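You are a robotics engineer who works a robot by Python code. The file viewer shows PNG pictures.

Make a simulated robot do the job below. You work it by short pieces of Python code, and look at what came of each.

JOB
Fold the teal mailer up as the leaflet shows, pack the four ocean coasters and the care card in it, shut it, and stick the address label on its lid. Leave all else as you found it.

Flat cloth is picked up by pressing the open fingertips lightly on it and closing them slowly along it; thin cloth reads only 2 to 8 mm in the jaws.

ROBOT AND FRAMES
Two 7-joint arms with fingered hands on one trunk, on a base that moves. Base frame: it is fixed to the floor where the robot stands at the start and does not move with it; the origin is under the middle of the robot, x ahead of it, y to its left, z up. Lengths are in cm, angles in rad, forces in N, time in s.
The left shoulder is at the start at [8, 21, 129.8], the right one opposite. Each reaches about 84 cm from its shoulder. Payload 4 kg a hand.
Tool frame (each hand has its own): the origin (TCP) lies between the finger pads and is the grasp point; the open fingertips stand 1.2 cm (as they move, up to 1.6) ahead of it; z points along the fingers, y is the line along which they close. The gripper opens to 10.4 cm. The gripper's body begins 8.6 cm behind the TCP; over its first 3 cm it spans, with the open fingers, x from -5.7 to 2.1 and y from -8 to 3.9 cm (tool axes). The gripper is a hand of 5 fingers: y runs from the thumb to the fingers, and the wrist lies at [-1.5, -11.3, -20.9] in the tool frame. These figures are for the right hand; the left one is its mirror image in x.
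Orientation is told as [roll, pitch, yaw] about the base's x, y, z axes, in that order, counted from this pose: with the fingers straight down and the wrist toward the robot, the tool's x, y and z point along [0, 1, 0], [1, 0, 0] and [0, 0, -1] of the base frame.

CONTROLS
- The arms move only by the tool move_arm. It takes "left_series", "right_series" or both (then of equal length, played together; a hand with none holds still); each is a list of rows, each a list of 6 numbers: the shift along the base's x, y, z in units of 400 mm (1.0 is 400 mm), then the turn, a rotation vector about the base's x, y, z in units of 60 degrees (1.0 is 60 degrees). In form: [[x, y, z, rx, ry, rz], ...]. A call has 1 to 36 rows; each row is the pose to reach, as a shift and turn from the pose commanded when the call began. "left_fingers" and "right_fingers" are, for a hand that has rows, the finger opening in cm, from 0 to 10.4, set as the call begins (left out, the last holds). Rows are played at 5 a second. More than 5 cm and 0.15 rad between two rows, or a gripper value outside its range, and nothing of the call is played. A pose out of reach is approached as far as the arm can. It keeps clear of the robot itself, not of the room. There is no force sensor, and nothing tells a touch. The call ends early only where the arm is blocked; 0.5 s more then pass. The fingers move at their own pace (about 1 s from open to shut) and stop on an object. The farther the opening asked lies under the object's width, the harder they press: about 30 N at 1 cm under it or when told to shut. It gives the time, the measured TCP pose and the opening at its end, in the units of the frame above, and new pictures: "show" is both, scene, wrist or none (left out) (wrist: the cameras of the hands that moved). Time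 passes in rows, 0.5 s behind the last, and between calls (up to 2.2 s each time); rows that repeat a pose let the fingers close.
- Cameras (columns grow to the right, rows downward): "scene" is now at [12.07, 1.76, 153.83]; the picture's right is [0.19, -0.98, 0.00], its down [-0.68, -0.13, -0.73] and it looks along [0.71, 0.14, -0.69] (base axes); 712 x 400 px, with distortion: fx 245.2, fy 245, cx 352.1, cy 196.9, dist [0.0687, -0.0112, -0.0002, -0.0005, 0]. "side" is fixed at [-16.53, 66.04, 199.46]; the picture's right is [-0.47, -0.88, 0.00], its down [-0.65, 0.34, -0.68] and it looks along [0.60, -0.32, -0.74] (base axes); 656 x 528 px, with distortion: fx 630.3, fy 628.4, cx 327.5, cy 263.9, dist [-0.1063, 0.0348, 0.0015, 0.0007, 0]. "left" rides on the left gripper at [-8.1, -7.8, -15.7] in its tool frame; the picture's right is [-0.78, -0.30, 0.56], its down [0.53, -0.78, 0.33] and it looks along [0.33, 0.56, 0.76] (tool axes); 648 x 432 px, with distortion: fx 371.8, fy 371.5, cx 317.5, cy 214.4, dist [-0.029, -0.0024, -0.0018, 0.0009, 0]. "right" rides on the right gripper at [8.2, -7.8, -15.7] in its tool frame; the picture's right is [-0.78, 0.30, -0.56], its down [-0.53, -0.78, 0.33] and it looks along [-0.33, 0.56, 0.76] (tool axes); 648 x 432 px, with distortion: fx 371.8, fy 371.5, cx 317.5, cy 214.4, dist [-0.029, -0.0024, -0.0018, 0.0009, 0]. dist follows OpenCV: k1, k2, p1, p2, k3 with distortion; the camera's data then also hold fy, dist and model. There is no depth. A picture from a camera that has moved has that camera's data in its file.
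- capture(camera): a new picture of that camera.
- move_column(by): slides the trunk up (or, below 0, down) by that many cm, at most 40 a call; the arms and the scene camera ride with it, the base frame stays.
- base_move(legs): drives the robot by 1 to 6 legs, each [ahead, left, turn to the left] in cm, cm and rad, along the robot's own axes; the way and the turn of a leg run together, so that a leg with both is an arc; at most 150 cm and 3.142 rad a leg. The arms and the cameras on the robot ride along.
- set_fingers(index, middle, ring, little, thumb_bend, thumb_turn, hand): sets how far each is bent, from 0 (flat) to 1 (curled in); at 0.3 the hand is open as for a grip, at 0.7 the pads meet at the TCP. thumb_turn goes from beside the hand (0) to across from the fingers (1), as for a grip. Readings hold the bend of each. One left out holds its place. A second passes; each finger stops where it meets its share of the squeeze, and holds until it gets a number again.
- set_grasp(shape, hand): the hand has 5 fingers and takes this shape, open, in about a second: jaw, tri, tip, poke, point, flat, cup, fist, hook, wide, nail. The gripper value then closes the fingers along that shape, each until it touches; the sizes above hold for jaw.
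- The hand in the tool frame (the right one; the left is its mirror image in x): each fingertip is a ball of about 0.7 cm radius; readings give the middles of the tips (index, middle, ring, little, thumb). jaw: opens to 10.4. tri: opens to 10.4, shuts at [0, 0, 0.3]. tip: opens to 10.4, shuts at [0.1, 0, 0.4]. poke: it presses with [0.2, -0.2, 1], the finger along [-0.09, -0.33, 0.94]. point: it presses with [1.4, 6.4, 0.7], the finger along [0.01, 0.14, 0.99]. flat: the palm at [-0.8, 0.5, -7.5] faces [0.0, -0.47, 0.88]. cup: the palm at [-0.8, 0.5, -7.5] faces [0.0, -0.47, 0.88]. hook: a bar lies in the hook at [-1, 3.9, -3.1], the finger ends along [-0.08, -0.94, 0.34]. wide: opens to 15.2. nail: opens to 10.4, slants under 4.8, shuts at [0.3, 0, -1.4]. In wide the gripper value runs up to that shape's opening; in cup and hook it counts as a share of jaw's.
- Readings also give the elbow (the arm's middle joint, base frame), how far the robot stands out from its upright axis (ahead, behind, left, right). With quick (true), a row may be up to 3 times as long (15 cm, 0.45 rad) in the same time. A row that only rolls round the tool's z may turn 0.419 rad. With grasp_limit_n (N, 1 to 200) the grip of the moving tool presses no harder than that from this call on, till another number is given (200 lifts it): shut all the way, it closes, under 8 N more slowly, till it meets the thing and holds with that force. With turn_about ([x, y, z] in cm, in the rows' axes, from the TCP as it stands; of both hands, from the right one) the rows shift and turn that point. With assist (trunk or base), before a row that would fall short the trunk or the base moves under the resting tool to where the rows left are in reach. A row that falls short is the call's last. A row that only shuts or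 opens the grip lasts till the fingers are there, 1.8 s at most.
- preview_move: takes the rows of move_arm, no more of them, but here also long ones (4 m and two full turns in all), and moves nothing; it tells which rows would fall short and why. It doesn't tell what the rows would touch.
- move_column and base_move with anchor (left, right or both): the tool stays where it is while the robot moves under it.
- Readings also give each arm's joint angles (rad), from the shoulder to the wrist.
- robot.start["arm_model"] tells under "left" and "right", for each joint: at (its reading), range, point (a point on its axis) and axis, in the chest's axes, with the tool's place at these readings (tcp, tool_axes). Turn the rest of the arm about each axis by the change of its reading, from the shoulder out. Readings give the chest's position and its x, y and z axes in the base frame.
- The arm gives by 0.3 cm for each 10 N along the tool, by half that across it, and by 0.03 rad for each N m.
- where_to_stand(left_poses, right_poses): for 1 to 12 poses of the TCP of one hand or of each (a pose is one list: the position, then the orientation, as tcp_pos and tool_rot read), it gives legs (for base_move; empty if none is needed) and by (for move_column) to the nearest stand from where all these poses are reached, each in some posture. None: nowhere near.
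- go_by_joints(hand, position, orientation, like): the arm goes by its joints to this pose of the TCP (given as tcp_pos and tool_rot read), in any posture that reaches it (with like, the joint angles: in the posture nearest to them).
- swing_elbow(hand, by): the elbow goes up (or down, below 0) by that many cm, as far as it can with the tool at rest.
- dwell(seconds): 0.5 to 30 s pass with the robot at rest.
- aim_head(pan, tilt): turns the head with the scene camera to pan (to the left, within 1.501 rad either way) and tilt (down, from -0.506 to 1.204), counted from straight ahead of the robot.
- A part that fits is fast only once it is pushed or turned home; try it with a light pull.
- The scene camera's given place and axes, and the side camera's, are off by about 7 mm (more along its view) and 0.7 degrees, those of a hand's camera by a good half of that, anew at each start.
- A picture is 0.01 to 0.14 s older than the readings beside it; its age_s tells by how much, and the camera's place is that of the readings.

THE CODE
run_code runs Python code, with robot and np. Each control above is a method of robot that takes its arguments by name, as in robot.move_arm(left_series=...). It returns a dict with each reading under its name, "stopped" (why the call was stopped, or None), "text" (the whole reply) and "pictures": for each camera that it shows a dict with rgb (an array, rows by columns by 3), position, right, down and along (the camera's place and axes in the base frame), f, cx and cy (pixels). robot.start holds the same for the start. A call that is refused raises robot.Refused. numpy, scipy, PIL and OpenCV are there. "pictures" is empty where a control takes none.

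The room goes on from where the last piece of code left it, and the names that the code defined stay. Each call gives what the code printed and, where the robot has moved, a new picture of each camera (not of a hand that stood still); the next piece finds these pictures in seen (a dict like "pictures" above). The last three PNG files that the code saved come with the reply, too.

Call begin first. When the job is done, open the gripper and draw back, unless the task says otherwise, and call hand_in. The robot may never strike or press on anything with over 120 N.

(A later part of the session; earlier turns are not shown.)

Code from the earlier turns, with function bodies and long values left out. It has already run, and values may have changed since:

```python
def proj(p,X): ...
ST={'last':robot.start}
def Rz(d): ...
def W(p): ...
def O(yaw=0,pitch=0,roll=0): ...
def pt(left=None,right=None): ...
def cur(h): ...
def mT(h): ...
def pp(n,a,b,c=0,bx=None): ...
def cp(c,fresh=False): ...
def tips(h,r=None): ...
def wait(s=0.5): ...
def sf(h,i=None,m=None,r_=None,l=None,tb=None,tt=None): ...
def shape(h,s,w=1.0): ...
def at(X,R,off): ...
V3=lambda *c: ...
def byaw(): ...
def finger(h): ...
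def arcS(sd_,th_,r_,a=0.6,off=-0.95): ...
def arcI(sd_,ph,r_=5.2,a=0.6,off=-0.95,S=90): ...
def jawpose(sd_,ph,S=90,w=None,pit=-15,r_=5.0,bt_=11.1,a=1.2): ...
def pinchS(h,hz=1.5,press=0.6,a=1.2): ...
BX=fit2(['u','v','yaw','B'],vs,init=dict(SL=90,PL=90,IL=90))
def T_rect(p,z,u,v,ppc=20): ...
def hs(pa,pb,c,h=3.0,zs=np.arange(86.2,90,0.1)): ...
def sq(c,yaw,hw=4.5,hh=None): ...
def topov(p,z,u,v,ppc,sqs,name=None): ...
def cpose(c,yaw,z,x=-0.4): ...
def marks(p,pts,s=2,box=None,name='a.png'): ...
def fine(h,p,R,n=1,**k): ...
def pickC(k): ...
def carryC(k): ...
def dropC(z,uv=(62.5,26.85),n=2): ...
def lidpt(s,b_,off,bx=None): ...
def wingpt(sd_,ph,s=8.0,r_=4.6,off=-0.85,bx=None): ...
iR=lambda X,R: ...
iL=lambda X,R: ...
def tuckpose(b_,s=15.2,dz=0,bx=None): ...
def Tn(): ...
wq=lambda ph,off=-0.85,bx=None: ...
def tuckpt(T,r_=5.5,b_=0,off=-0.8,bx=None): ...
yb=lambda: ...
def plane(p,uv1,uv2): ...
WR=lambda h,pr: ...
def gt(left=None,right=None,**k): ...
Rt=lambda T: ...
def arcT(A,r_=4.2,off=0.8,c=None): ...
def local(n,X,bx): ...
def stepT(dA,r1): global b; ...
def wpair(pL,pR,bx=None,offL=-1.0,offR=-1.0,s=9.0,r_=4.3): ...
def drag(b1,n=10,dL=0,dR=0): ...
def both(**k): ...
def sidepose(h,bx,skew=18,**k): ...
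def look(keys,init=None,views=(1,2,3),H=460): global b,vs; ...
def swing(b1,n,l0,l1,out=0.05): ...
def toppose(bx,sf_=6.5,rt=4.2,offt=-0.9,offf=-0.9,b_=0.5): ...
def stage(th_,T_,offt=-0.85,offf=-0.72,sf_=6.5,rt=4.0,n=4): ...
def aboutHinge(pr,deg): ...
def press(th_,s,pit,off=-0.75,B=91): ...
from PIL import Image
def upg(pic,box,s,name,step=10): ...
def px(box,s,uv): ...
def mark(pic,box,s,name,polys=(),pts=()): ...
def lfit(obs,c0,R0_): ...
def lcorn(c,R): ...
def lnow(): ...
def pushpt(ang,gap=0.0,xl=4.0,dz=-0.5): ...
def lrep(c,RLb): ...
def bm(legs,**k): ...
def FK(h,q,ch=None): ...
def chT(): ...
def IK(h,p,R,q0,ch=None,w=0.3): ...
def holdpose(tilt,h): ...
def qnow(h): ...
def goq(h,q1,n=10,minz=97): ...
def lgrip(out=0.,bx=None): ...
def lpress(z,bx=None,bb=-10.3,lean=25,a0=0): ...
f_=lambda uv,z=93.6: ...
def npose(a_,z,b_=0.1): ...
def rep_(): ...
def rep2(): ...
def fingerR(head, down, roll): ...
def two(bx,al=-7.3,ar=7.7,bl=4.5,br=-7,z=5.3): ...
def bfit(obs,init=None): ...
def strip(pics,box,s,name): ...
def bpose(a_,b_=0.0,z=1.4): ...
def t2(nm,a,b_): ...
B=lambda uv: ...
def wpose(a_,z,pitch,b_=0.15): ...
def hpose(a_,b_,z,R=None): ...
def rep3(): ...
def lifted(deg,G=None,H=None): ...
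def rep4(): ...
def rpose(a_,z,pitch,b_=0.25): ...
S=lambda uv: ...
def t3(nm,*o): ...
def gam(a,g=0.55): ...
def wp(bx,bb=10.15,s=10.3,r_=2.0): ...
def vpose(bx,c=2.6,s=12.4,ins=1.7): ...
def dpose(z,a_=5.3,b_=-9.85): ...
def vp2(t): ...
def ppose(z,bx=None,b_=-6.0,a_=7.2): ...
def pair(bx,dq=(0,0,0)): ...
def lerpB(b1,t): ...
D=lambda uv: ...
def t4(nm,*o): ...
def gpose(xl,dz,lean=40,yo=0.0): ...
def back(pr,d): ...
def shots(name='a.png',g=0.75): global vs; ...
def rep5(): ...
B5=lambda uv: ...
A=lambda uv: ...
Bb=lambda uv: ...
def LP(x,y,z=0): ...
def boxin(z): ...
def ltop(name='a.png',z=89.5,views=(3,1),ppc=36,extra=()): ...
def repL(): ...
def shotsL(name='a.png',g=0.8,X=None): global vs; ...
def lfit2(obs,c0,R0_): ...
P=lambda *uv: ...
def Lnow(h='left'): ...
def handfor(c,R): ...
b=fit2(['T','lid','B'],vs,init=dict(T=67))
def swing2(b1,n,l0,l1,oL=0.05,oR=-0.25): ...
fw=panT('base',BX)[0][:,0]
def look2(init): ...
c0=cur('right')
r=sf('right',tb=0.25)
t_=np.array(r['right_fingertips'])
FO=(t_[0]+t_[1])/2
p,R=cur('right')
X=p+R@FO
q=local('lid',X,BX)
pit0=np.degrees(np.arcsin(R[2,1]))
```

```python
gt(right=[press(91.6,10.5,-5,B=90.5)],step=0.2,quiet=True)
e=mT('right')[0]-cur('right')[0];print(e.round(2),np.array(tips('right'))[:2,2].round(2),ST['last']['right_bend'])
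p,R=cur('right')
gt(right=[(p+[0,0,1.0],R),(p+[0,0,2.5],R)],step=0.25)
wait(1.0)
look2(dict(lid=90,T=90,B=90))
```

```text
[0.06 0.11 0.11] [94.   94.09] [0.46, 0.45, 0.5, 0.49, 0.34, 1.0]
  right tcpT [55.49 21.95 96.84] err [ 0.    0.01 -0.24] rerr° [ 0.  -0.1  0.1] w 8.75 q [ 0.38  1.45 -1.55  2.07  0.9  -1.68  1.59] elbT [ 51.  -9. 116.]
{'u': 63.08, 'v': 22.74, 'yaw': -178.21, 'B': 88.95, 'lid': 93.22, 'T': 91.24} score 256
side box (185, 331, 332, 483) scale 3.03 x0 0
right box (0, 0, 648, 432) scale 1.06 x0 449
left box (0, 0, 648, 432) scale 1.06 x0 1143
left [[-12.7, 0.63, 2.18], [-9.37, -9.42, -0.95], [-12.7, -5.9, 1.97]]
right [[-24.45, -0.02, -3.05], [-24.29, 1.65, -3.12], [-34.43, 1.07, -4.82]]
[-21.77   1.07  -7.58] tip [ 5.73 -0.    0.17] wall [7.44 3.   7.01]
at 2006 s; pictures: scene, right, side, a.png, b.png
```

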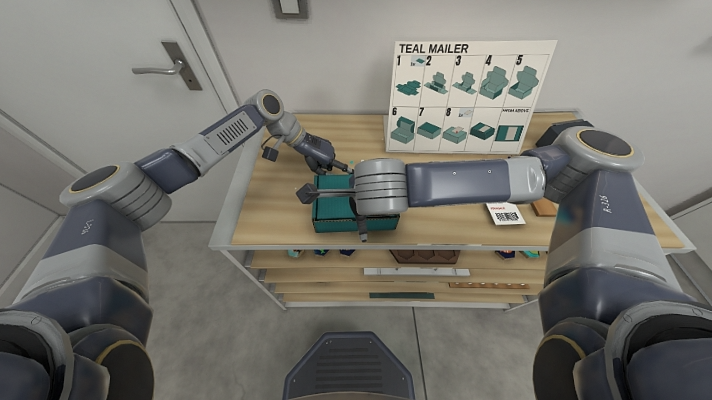

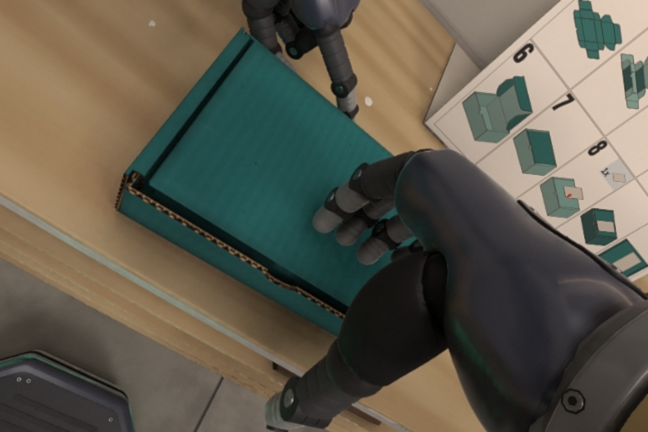

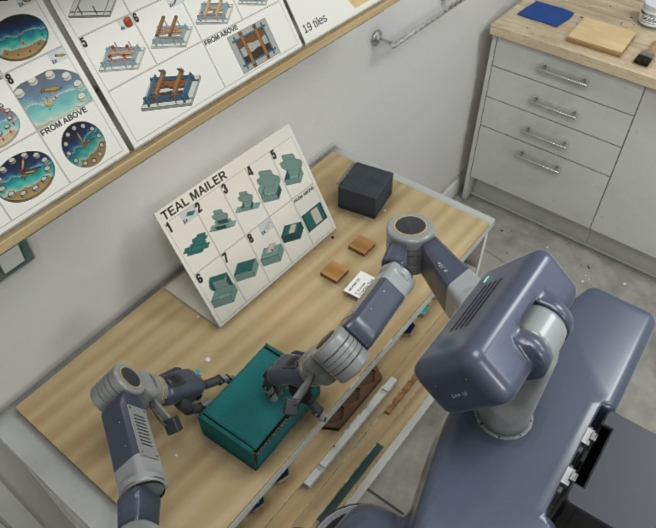

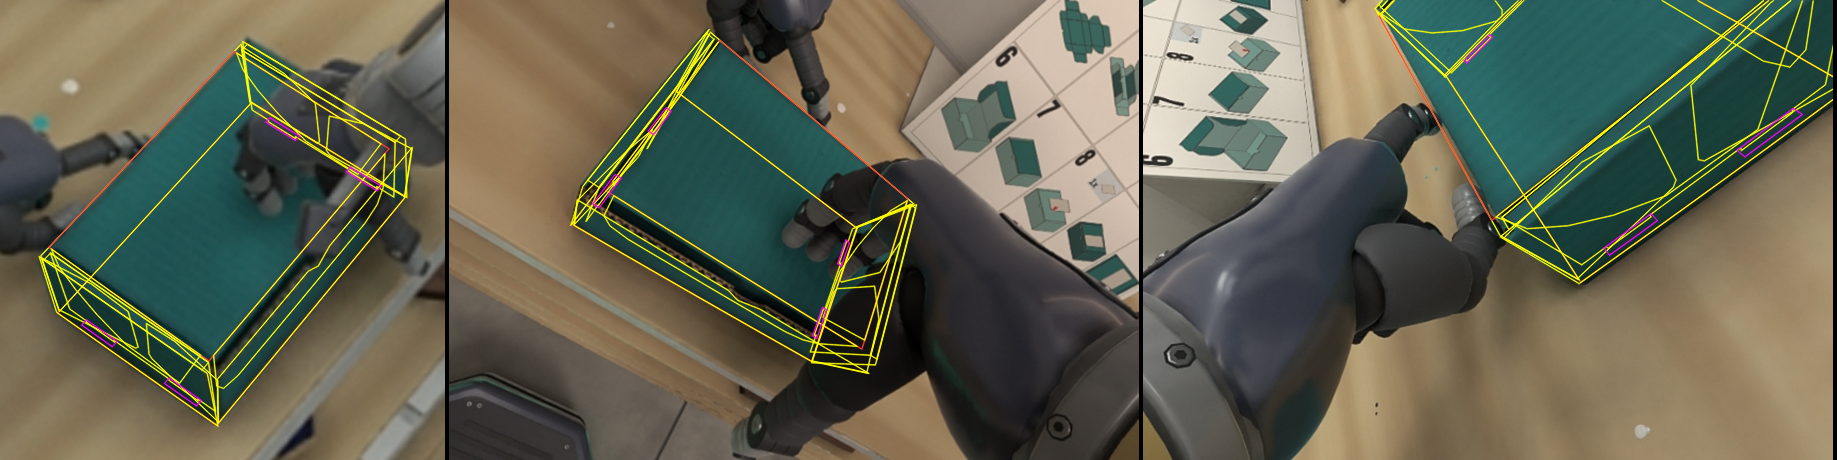

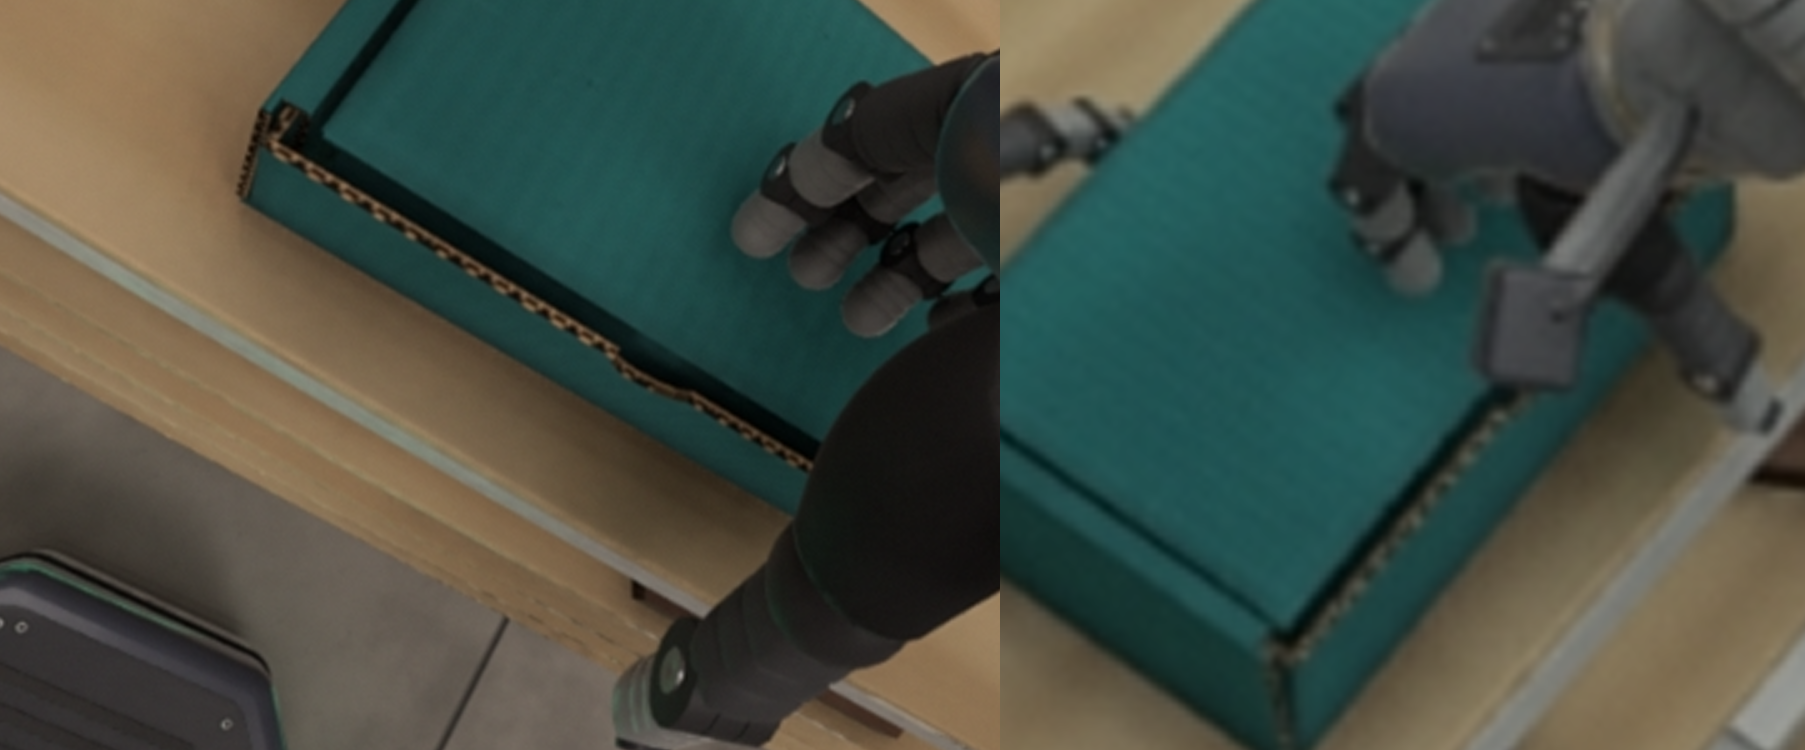

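```python
BX.update(u=63.15,v=22.65,yaw=-178.0,B=90,lid=91.5,T=90)
p,R=cur('right')
gt(right=[(p+[0,0,3],R)],rf=7.0,quiet=True);r=wait(0.6)
TH=np.array(r['right_fingertips'])[4];print(r['right_fingertips'])
Rt_=O(yb(),-20)
def thp(a,z): 
    X=pp('base',a,-2.5,0);X[2]=z;return at(X,Rt_,TH)
print(local('base',tips('left')[0],BX),local('base',tips('left')[4],BX))
pl,RL1=cur('left');dl=-7.62-local('base',tips('left')[0],BX)[0]
gt(left=[(pl+dl*fw,RL1)],step=0.3,quiet=True)
gt(right=[thp(9.2,96),thp(9.0,92.3)],step=1.0)
print(np.array(tips('right')).round(1))
for a_ in (8.3,7.9,7.6,7.35):
    gt(right=[thp(a_,92.3)],step=0.2,quiet=True)
    print(a_,local('base',tips('right')[4],BX),local('base',tips('left')[0],BX),(mT('right')[0]-cur('right')[0]).round(2),(mT('left')[0]-cur('left')[0]).round(2))
look2(dict(lid=91,T=90,B=90))
```

```text
[[0.58, 3.88, 0.41], [-1.12, 4.08, 0.4], [-2.7, 4.26, 0.02], [-4.29, 4.26, -1.25], [0.06, -4.19, 0.28]]
[-7.94  0.56  4.97] [-7.95 -5.97  5.17]
  right tcpT [57.87 25.01 93.84] err [-0.04  0.11 -0.16] rerr° [-0.  -0.2 -0.2] w 7.2 q [ 0.17  1.4  -1.93  2.08  0.32 -1.75  1.97] elbT [ 53.  -3. 116.]
[[62.  25.7 94.9]
 [62.  24.  94.9]
 [62.  22.4 95.3]
 [61.6 20.8 96.6]
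 [54.  24.9 92.1]]
8.3 [ 8.39 -2.58  5.71] [-7.66  0.59  4.87] [-0.02  0.14 -0.17] [ 0.14 -0.   -0.11]
7.9 [ 8.1  -2.5   5.69] [-7.65  0.59  4.88] [-0.    0.02 -0.21] [ 0.13  0.   -0.1 ]
7.6 [ 7.88 -2.48  5.78] [-7.66  0.59  4.86] [-0.11 -0.03 -0.18] [ 0.15  0.01 -0.12]
7.35 [ 7.69 -2.55  5.56] [-7.68  0.59  4.88] [-0.13  0.08 -0.27] [ 0.15  0.01 -0.1 ]
{'u': 63.36, 'v': 22.69, 'yaw': -178.84, 'B': 88.94, 'lid': 93.32, 'T': 93.09} score 274
side box (184, 331, 331, 482) scale 3.05 x0 0
right box (0, 0, 648, 432) scale 1.06 x0 452
left box (0, 0, 648, 432) scale 1.06 x0 1146
left [[-13.24, 0.51, 2.25], [-10.04, -9.58, -0.88], [-13.33, -6.01, 2.03]]
right [[-20.31, -3.1, -1.6], [-20.32, -1.37, -1.61], [-28.62, -2.41, 0.96]]
[-27.61  -2.41  -1.92] tip [ 5.51 -0.    0.17] wall [7.44 3.   7.01]
at 2014 s; pictures: scene, right, left, side, a.png, b.png
```

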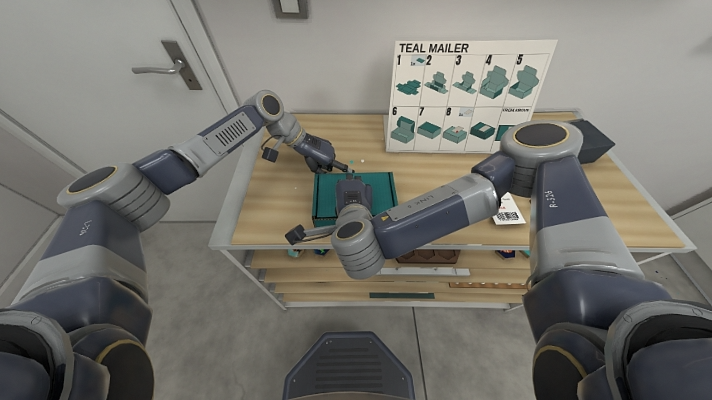

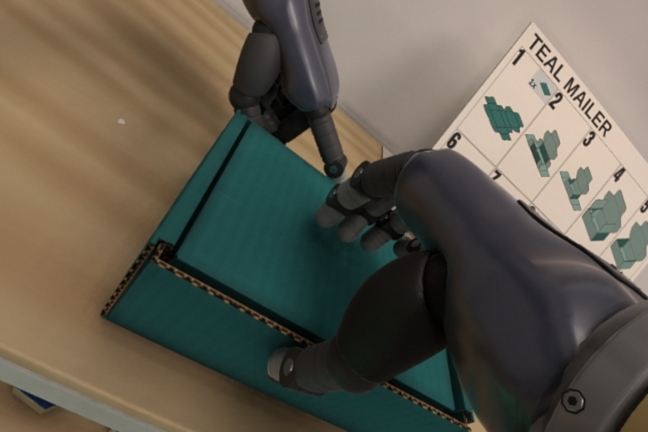

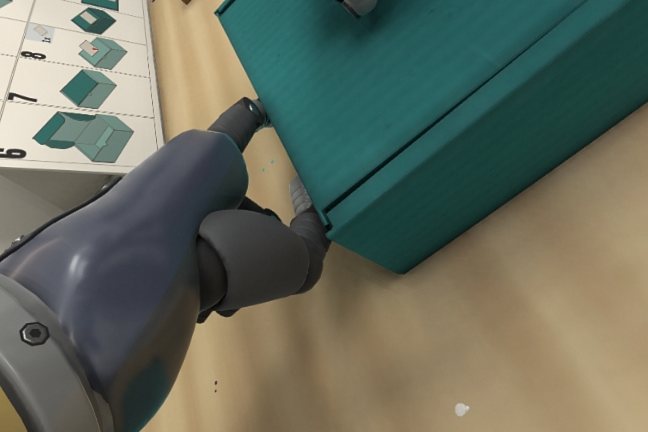

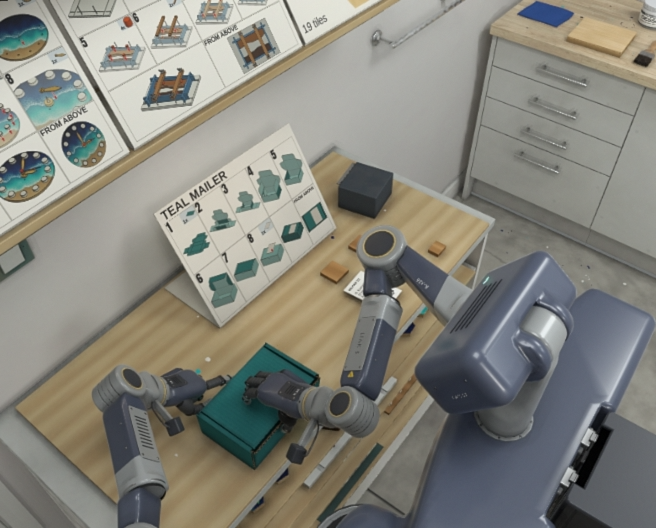

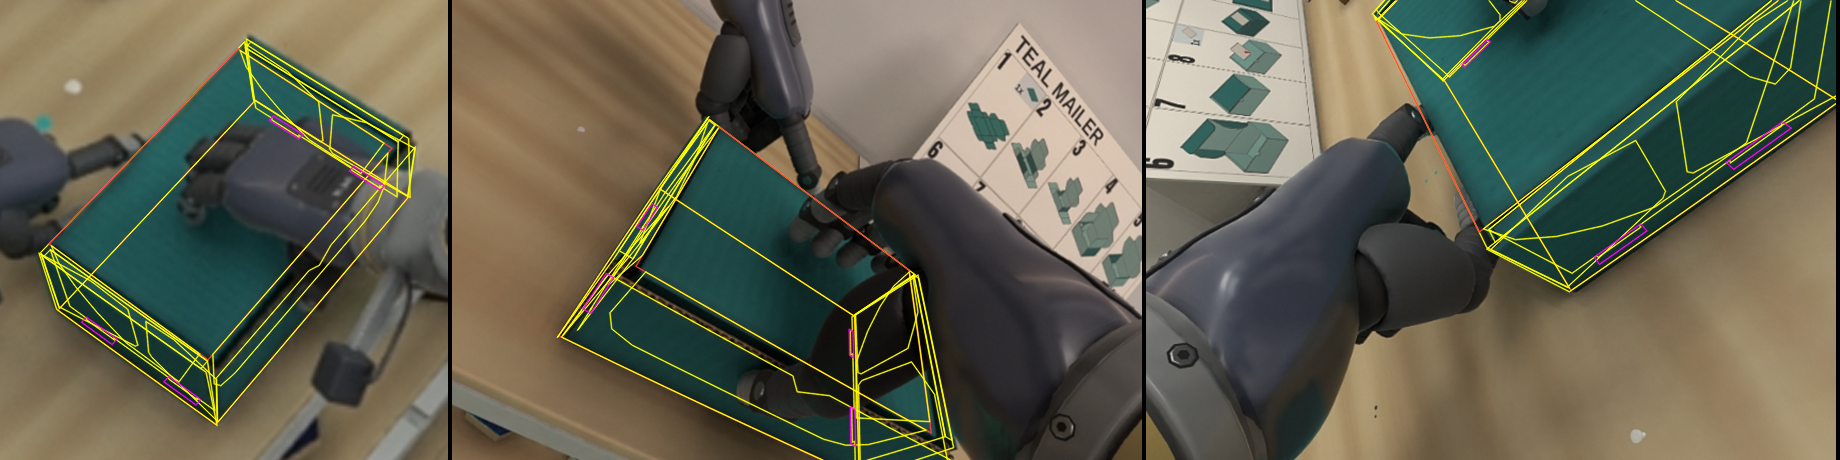

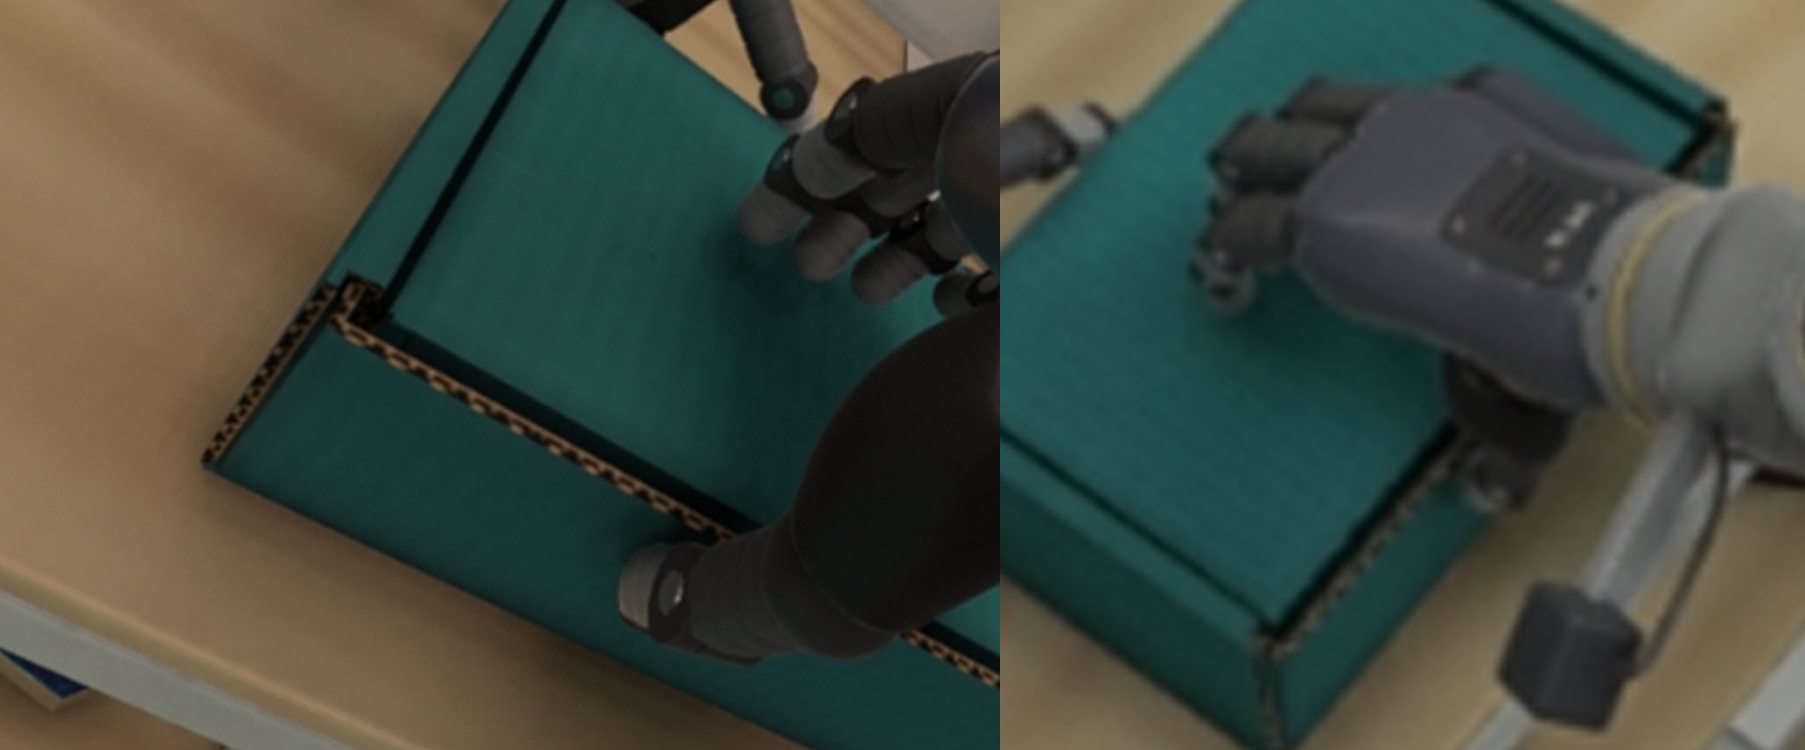

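```python
for a_ in (7.1,6.85):
    gt(right=[thp(a_,92.4)],step=0.2,quiet=True)
    print(a_,local('base',tips('right')[4],BX),local('base',tips('left')[0],BX),(mT('right')[0]-cur('right')[0]).round(2),(mT('left')[0]-cur('left')[0]).round(2))
v1=V3('side','scene','right','left')
gt(right=[thp(7.6,92.4),thp(8.8,92.4)],step=0.3,quiet=True);wait(0.5)
vs=V3('side','scene','right','left')
ims=[]
for v_ in (v1,vs):
    X=W(pp('base',6.8,-10,7));c=np.array(proj(v_[2],[X])[0]).round().astype(int)
    a=Image.fromarray(gam(v_[2]['rgb'],.7)).crop((c[0]-70,c[1]-60,c[0]+80,c[1]+90)).resize((600,600),Image.BICUBIC)
    c=Image.fromarray(gam(v_[0]['rgb'],.7)).crop((225,415,285,475)).resize((600,600),Image.BICUBIC)
    ims.append(np.hstack([np.array(a),np.array(c)]))
Image.fromarray(np.vstack(ims)).save('a.png')
```

```text
7.1 [ 7.45 -2.62  5.64] [-7.76  0.33  4.51] [-0.13  0.13 -0.29] [ 0.04  0.   -0.05]
6.85 [ 7.08 -2.52  5.71] [-7.62  0.85  5.13] [-0.18  0.1  -0.28] [ 0.08  0.03 -0.06]
at 2018 s; pictures: scene, right, side, a.png
```

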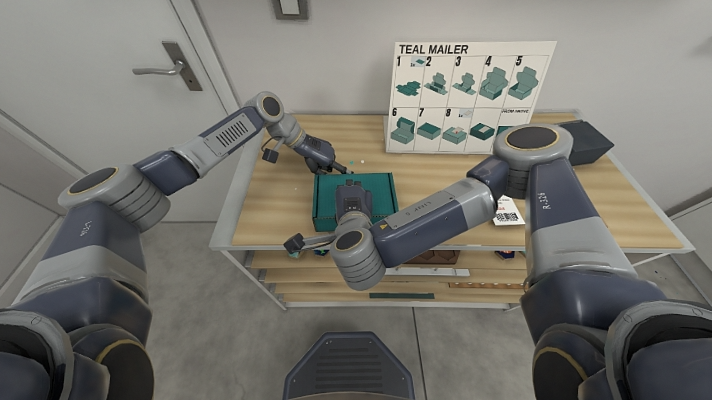

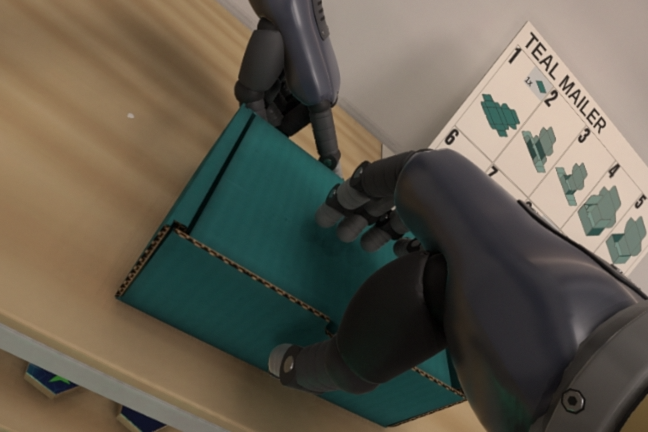

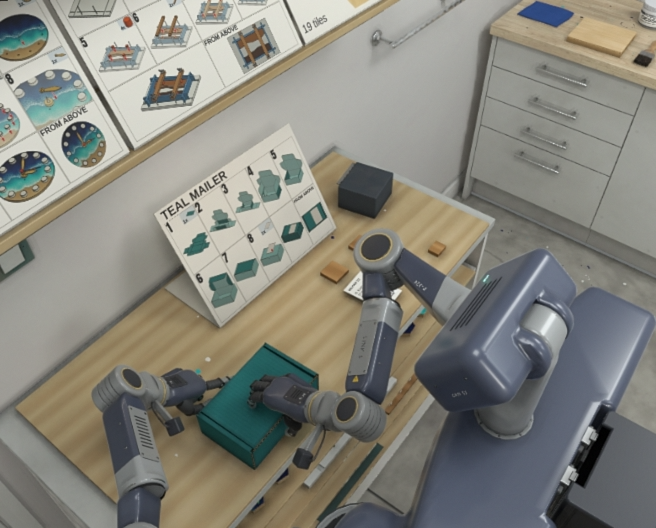

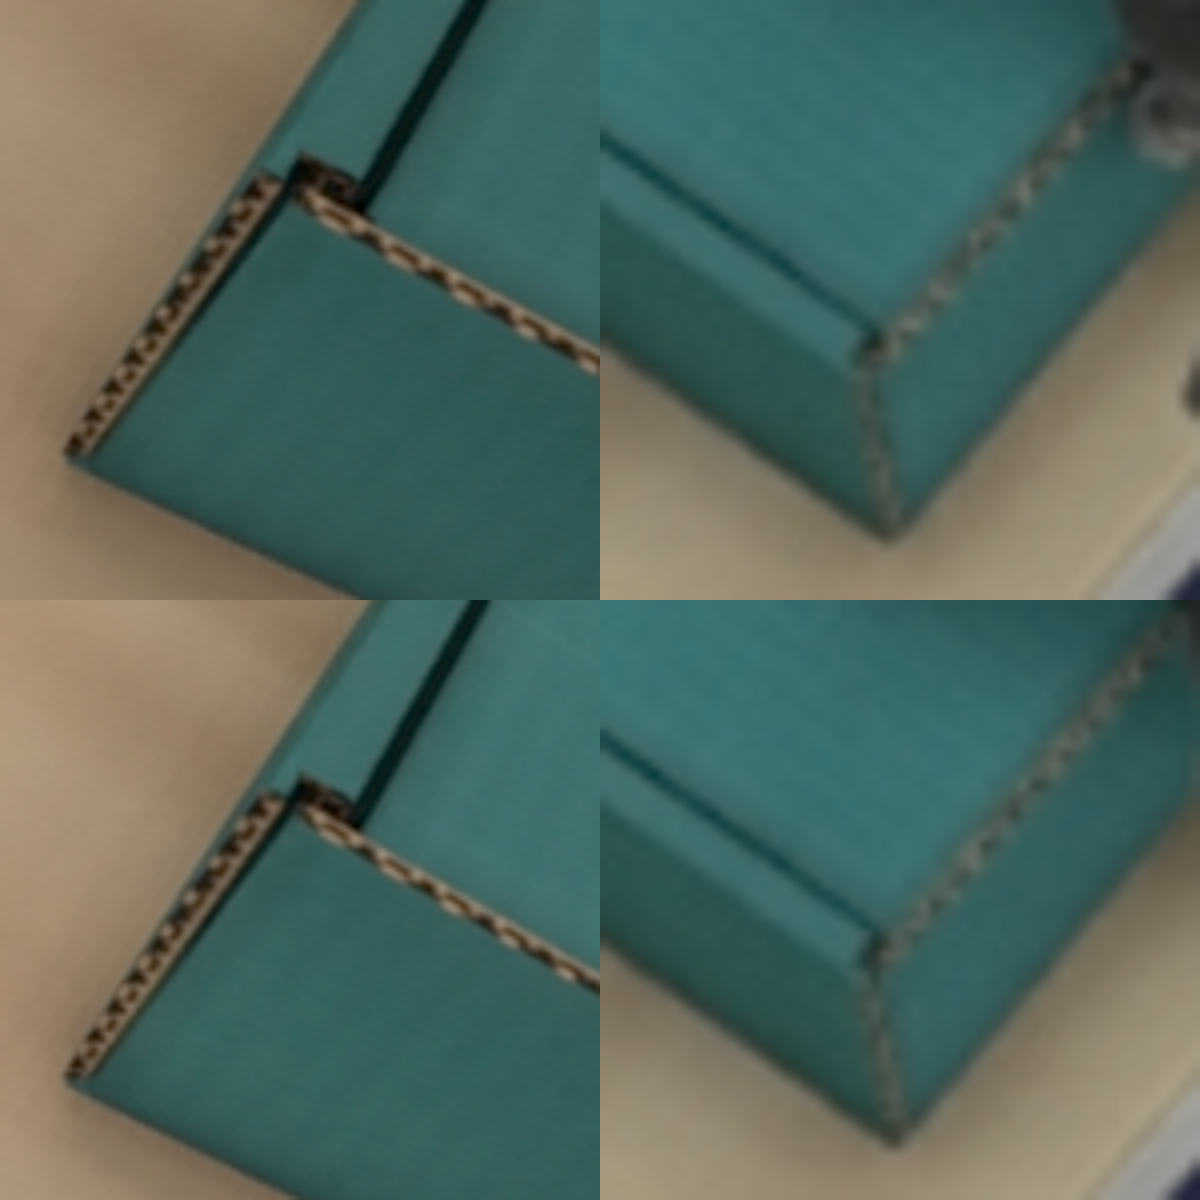

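```python
p,R=cur('right');pl,RL1=cur('left')
gt(left=[(pl-1.5*fw,RL1)],right=[(p+[-0.5,0,4],R)],step=0.8,quiet=True)
gt(left=[(pl+[2,4,7],RL1),(pl+[-4,14,13],O(-80,0)),((56,48,102),O(-65,-20))],right=[(p+[0,-4,9],O(10,-12)),((60,4,105),O(45,-5)),((62,-15,101),O(88,0))],step=2.5)
shape('right','tri');shape('left','tri')
look(['u','v','yaw','B','lid','F'],dict(lid=91.5,B=90,F=90),views=(1,2,3))
```

```text
left tcpT [ 56.12  47.96 101.82] err [ 0.12 -0.04 -0.18] rerr° [0.1 0.2 0.2] w 5.15 q [ 1.56  1.13 -1.33  1.89  1.98 -1.27 -0.9 ] elbT [ 22.  73. 107.]
  right tcpT [ 61.9  -15.   100.74] err [-0.1  -0.   -0.26] rerr° [0.2 0.1 0. ] w 6.9 q [ 1.2   1.46 -1.33  1.12  2.02 -1.75 -1.53] elbT [ 33. -25. 117.]
{'u': 63.39, 'v': 22.69, 'yaw': -178.04, 'B': 92.39, 'lid': 87.86, 'F': 92.78} score 499
scene box (299, 159, 409, 243) scale 5.48 x0 0
right box (0, 0, 648, 432) scale 1.06 x0 606
left box (0, 0, 648, 432) scale 1.06 x0 1300
left [[-25.18, -20.1, -10.08], [-23.44, -20.65, -9.99], [-28.79, -30.73, -6.27]]
right [[-23.68, 31.57, -7.16], [-21.81, 31.59, -7.05], [-23.49, 43.43, -7.26]]
at 2028 s; pictures: scene, right, left, side, a.png
```

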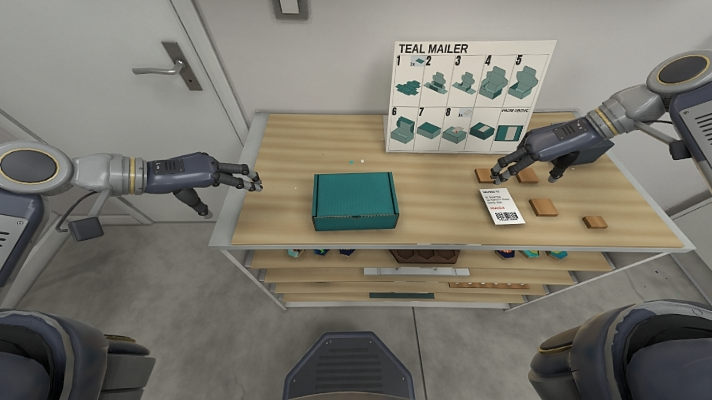

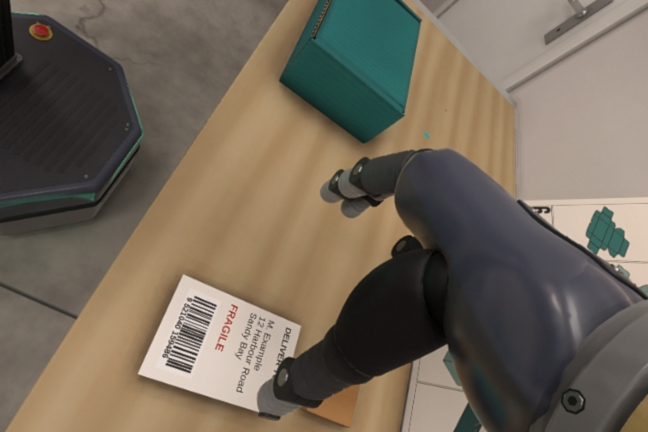

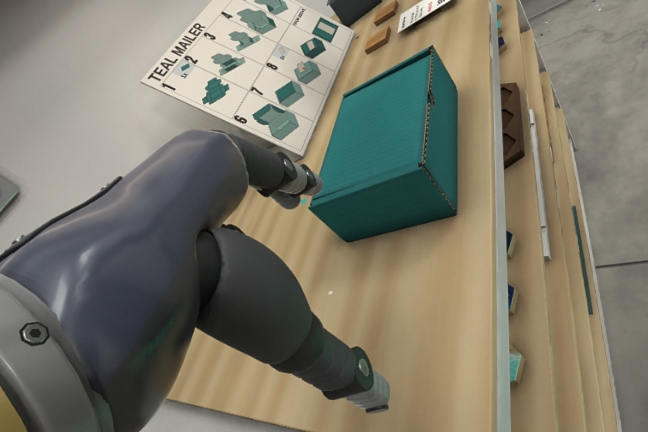

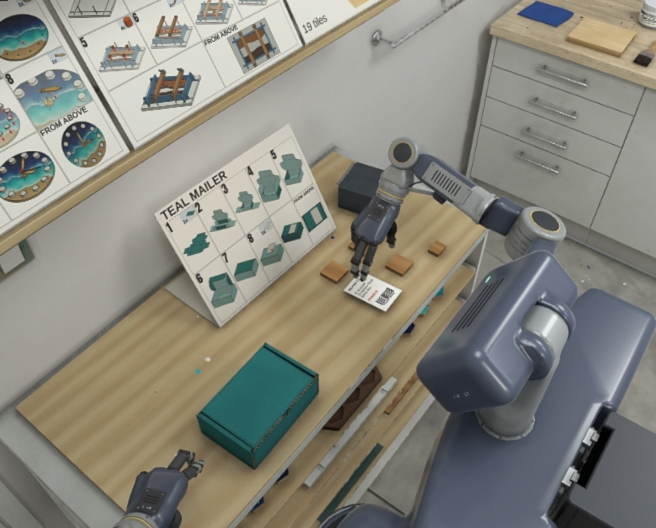

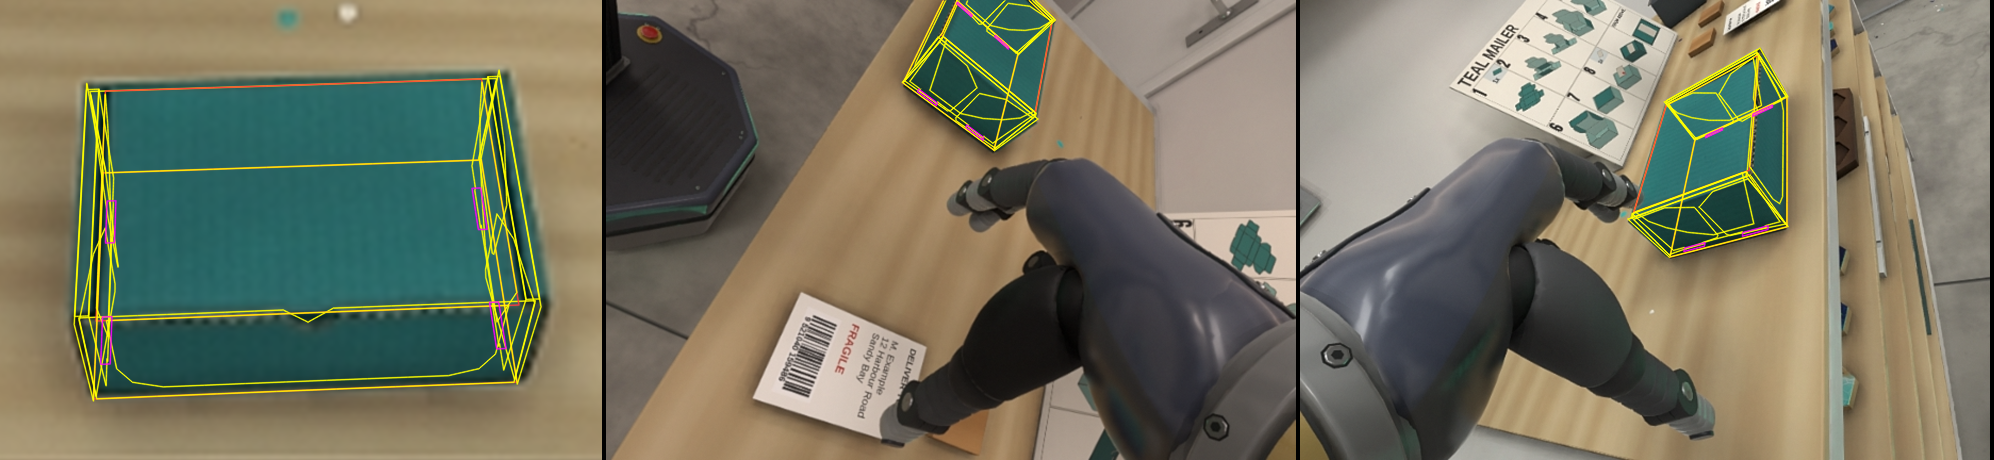

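```python
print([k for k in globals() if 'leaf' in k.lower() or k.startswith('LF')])
Rv=O(25,-25)
pv=np.array([72,-19,101.0]);print(WR('right',(pv,Rv)),pv+Rv@np.array([8.2,-7.8,-15.7]),Rv@np.array([-.33,.56,.76]))
pt(right=[((64,-20,104),O(55,-12)),(pv,Rv)])
gt(right=[((64,-20,104),O(55,-12)),(pv,Rv)],step=3)
pr_=cp('right',True)
Image.fromarray(pr_['rgb']).resize((1296,864),Image.BICUBIC).save('a.png')
```

```text
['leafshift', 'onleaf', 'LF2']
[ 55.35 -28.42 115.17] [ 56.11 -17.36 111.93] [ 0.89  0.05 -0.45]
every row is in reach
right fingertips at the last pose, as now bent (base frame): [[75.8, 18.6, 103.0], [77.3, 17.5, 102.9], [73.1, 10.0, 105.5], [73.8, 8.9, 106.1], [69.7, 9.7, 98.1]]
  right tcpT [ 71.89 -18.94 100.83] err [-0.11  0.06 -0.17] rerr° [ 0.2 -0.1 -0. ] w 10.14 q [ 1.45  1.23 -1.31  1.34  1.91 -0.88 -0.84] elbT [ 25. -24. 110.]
at 2031 s; pictures: scene, right, side, a.png
```

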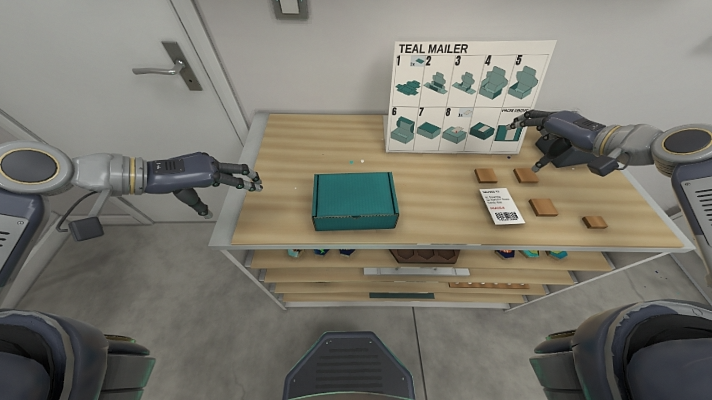

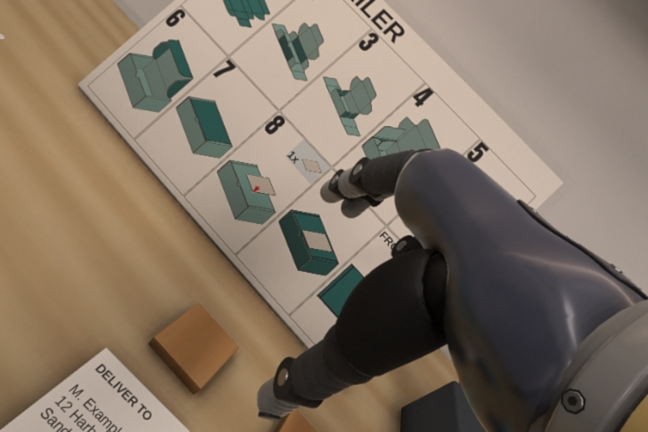

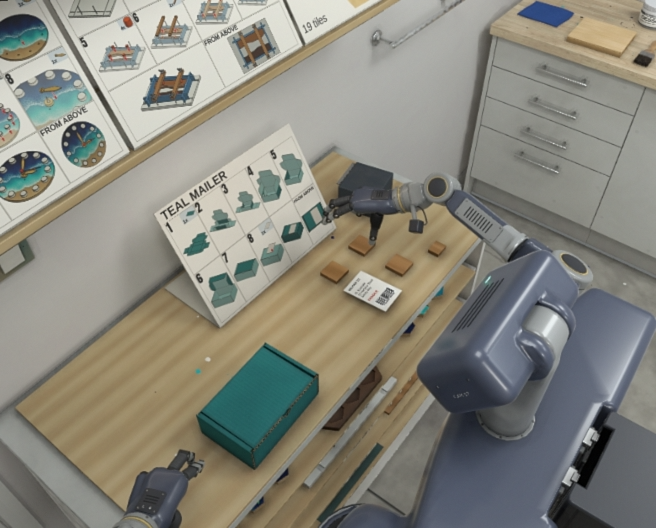

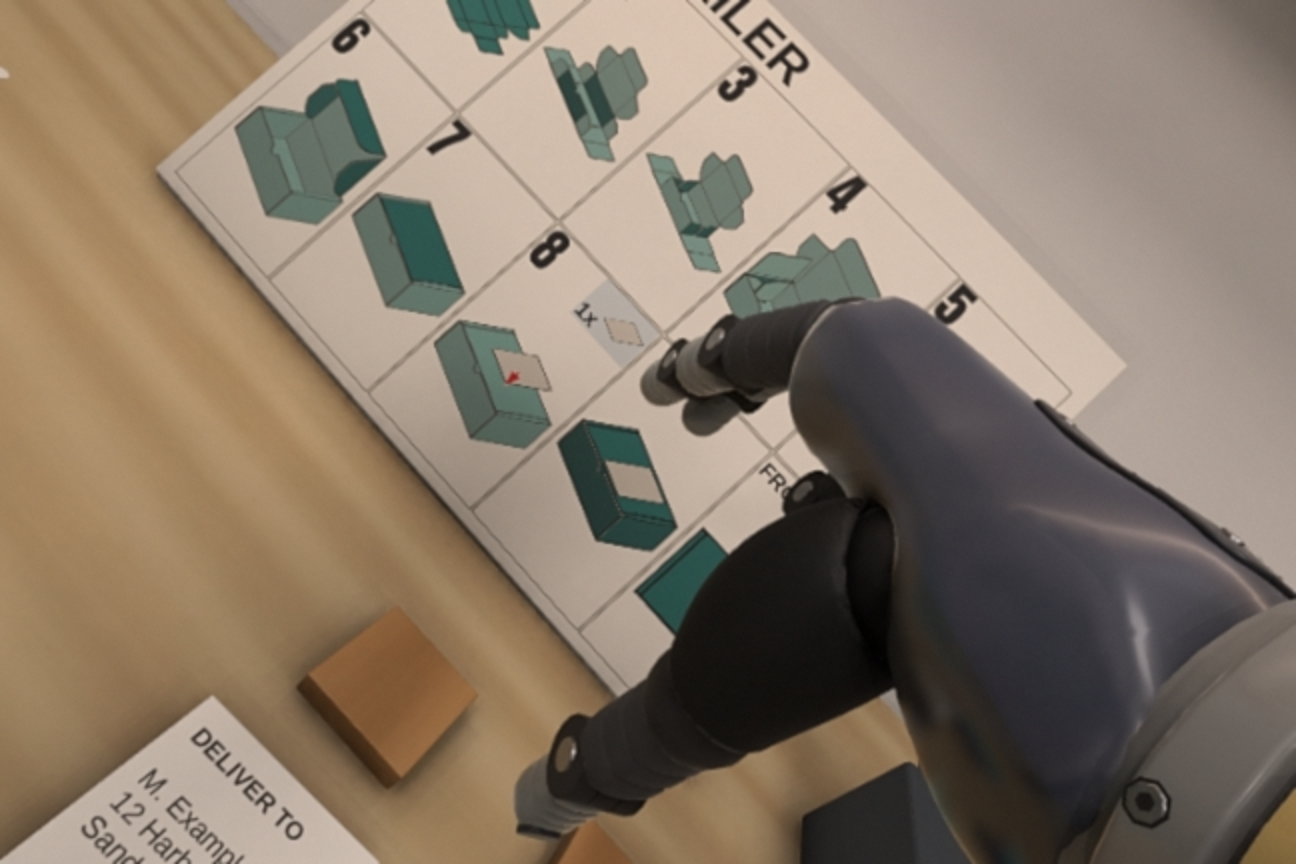

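```python
gt(right=[((66,-19,101),O(55,-12)),((63.2,-17,96),O(90,0))],rf=8.5,step=2.5)
r=wait(0.5);FT=np.array(r['right_fingertips']);print(FT)
vs=V3('side','scene','right','left')
cl=np.array([63.4,-17.0,87.4]);yl=0;Rl_=Rz(yl)
ims=[np.array(topov(vs[i],87.4,(72,55),(-9,-25),36,[lcorn(cl,Rl_)])) for i in (2,1,0)]
Image.fromarray(np.hstack(ims)).save('a.png')
```

```text
right tcpT [ 63.22 -17.    95.89] err [ 0.02 -0.   -0.11] rerr° [ 0.1 -0.1  0.1] w 8.65 q [ 1.14  1.4  -1.38  0.96  1.96 -1.74 -1.7 ] elbT [ 35. -24. 114.]
[[ 0.93  5.04  0.39]
 [-0.93  4.86  0.36]
 [-2.49 -0.7  -5.63]
 [-3.59 -0.75 -6.25]
 [ 0.03 -5.02  0.32]]
at 2035 s; pictures: scene, right, side, a.png
```

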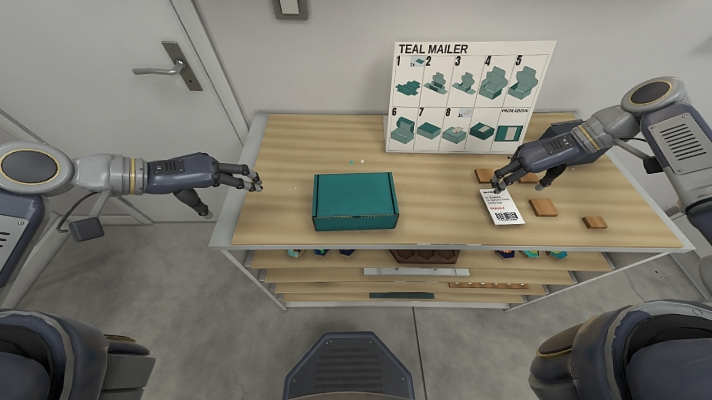

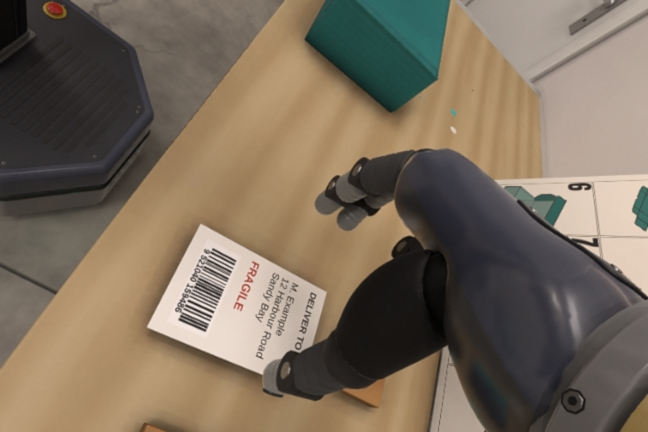

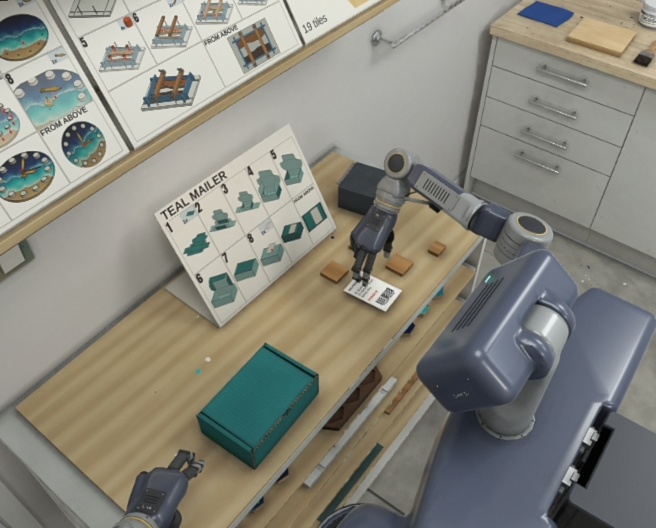

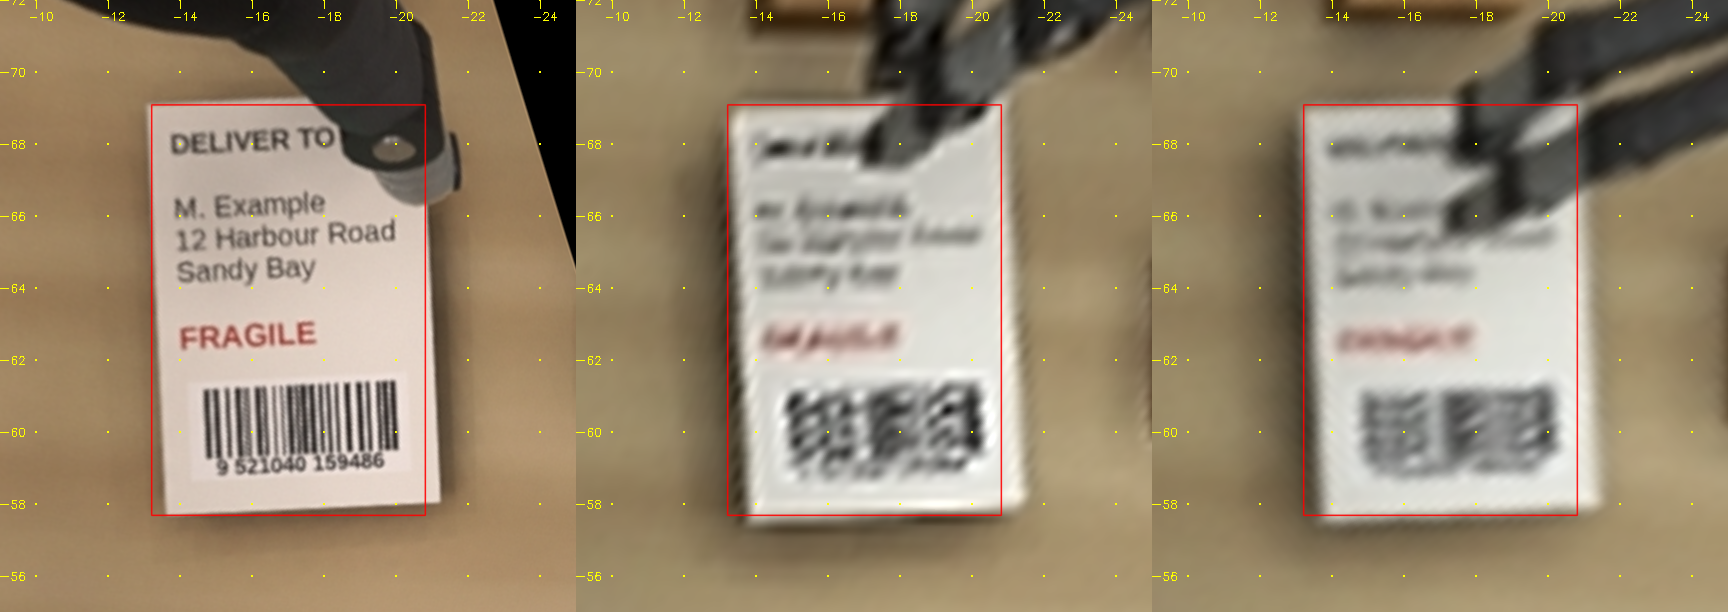

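```python
cl=np.array([63.55,-17.15,87.4]);yl=2.6;Rl_=Rz(yl)
gm=((FT[0]+FT[1])/2+FT[4])/2;Rg=O(90+yl,0)
def repR():
    T=tips('right');print('w',ST['last']['right_gripper_width'],'idx',((T[0]-cl)@Rl_).round(2),'mid',((T[1]-cl)@Rl_).round(2),'th',((T[4]-cl)@Rl_).round(2),'err',(mT('right')[0]-cur('right')[0]).round(2))
gt(right=[at(LP(0,0,2.5),Rg,gm)],step=1.5,quiet=True);repR()
fine('right',*at(LP(0,0,1.0),Rg,gm),step=0.6);repR()
p,R=cur('right');T=(tips('right')-cl)@Rl_
gt(right=[(p+[0,0,-0.08-T[[0,1,4],2].mean()],R)],step=0.4,quiet=True);repR()
vs=V3('side','scene','right','left')
bb=np.array((180,150,420,432))
mark(vs[2],bb,4,'a.png',polys=[lcorn(cl,Rl_)],pts=tips('right')[[0,1,4]])
```

```text
w 8.65 idx [-0.68  5.19  2.32] mid [1.18 5.   2.34] th [ 0.16 -4.88  2.38] err [ 0.2   0.12 -0.15]
fine right [ 63.6  -17.18  88.81] want [ 63.56 -17.11  88.75]
w 8.65 idx [-0.85  5.01  1.03] mid [1.   4.82 1.05] th [-0.02 -5.05  1.09] err [ 0.03  0.07 -0.17]
w 8.65 idx [-0.88  4.98 -0.28] mid [ 0.98  4.79 -0.26] th [-0.04 -5.09 -0.22] err [ 0.01  0.04 -0.35]
at 2038 s; pictures: scene, right, side, a.png
```

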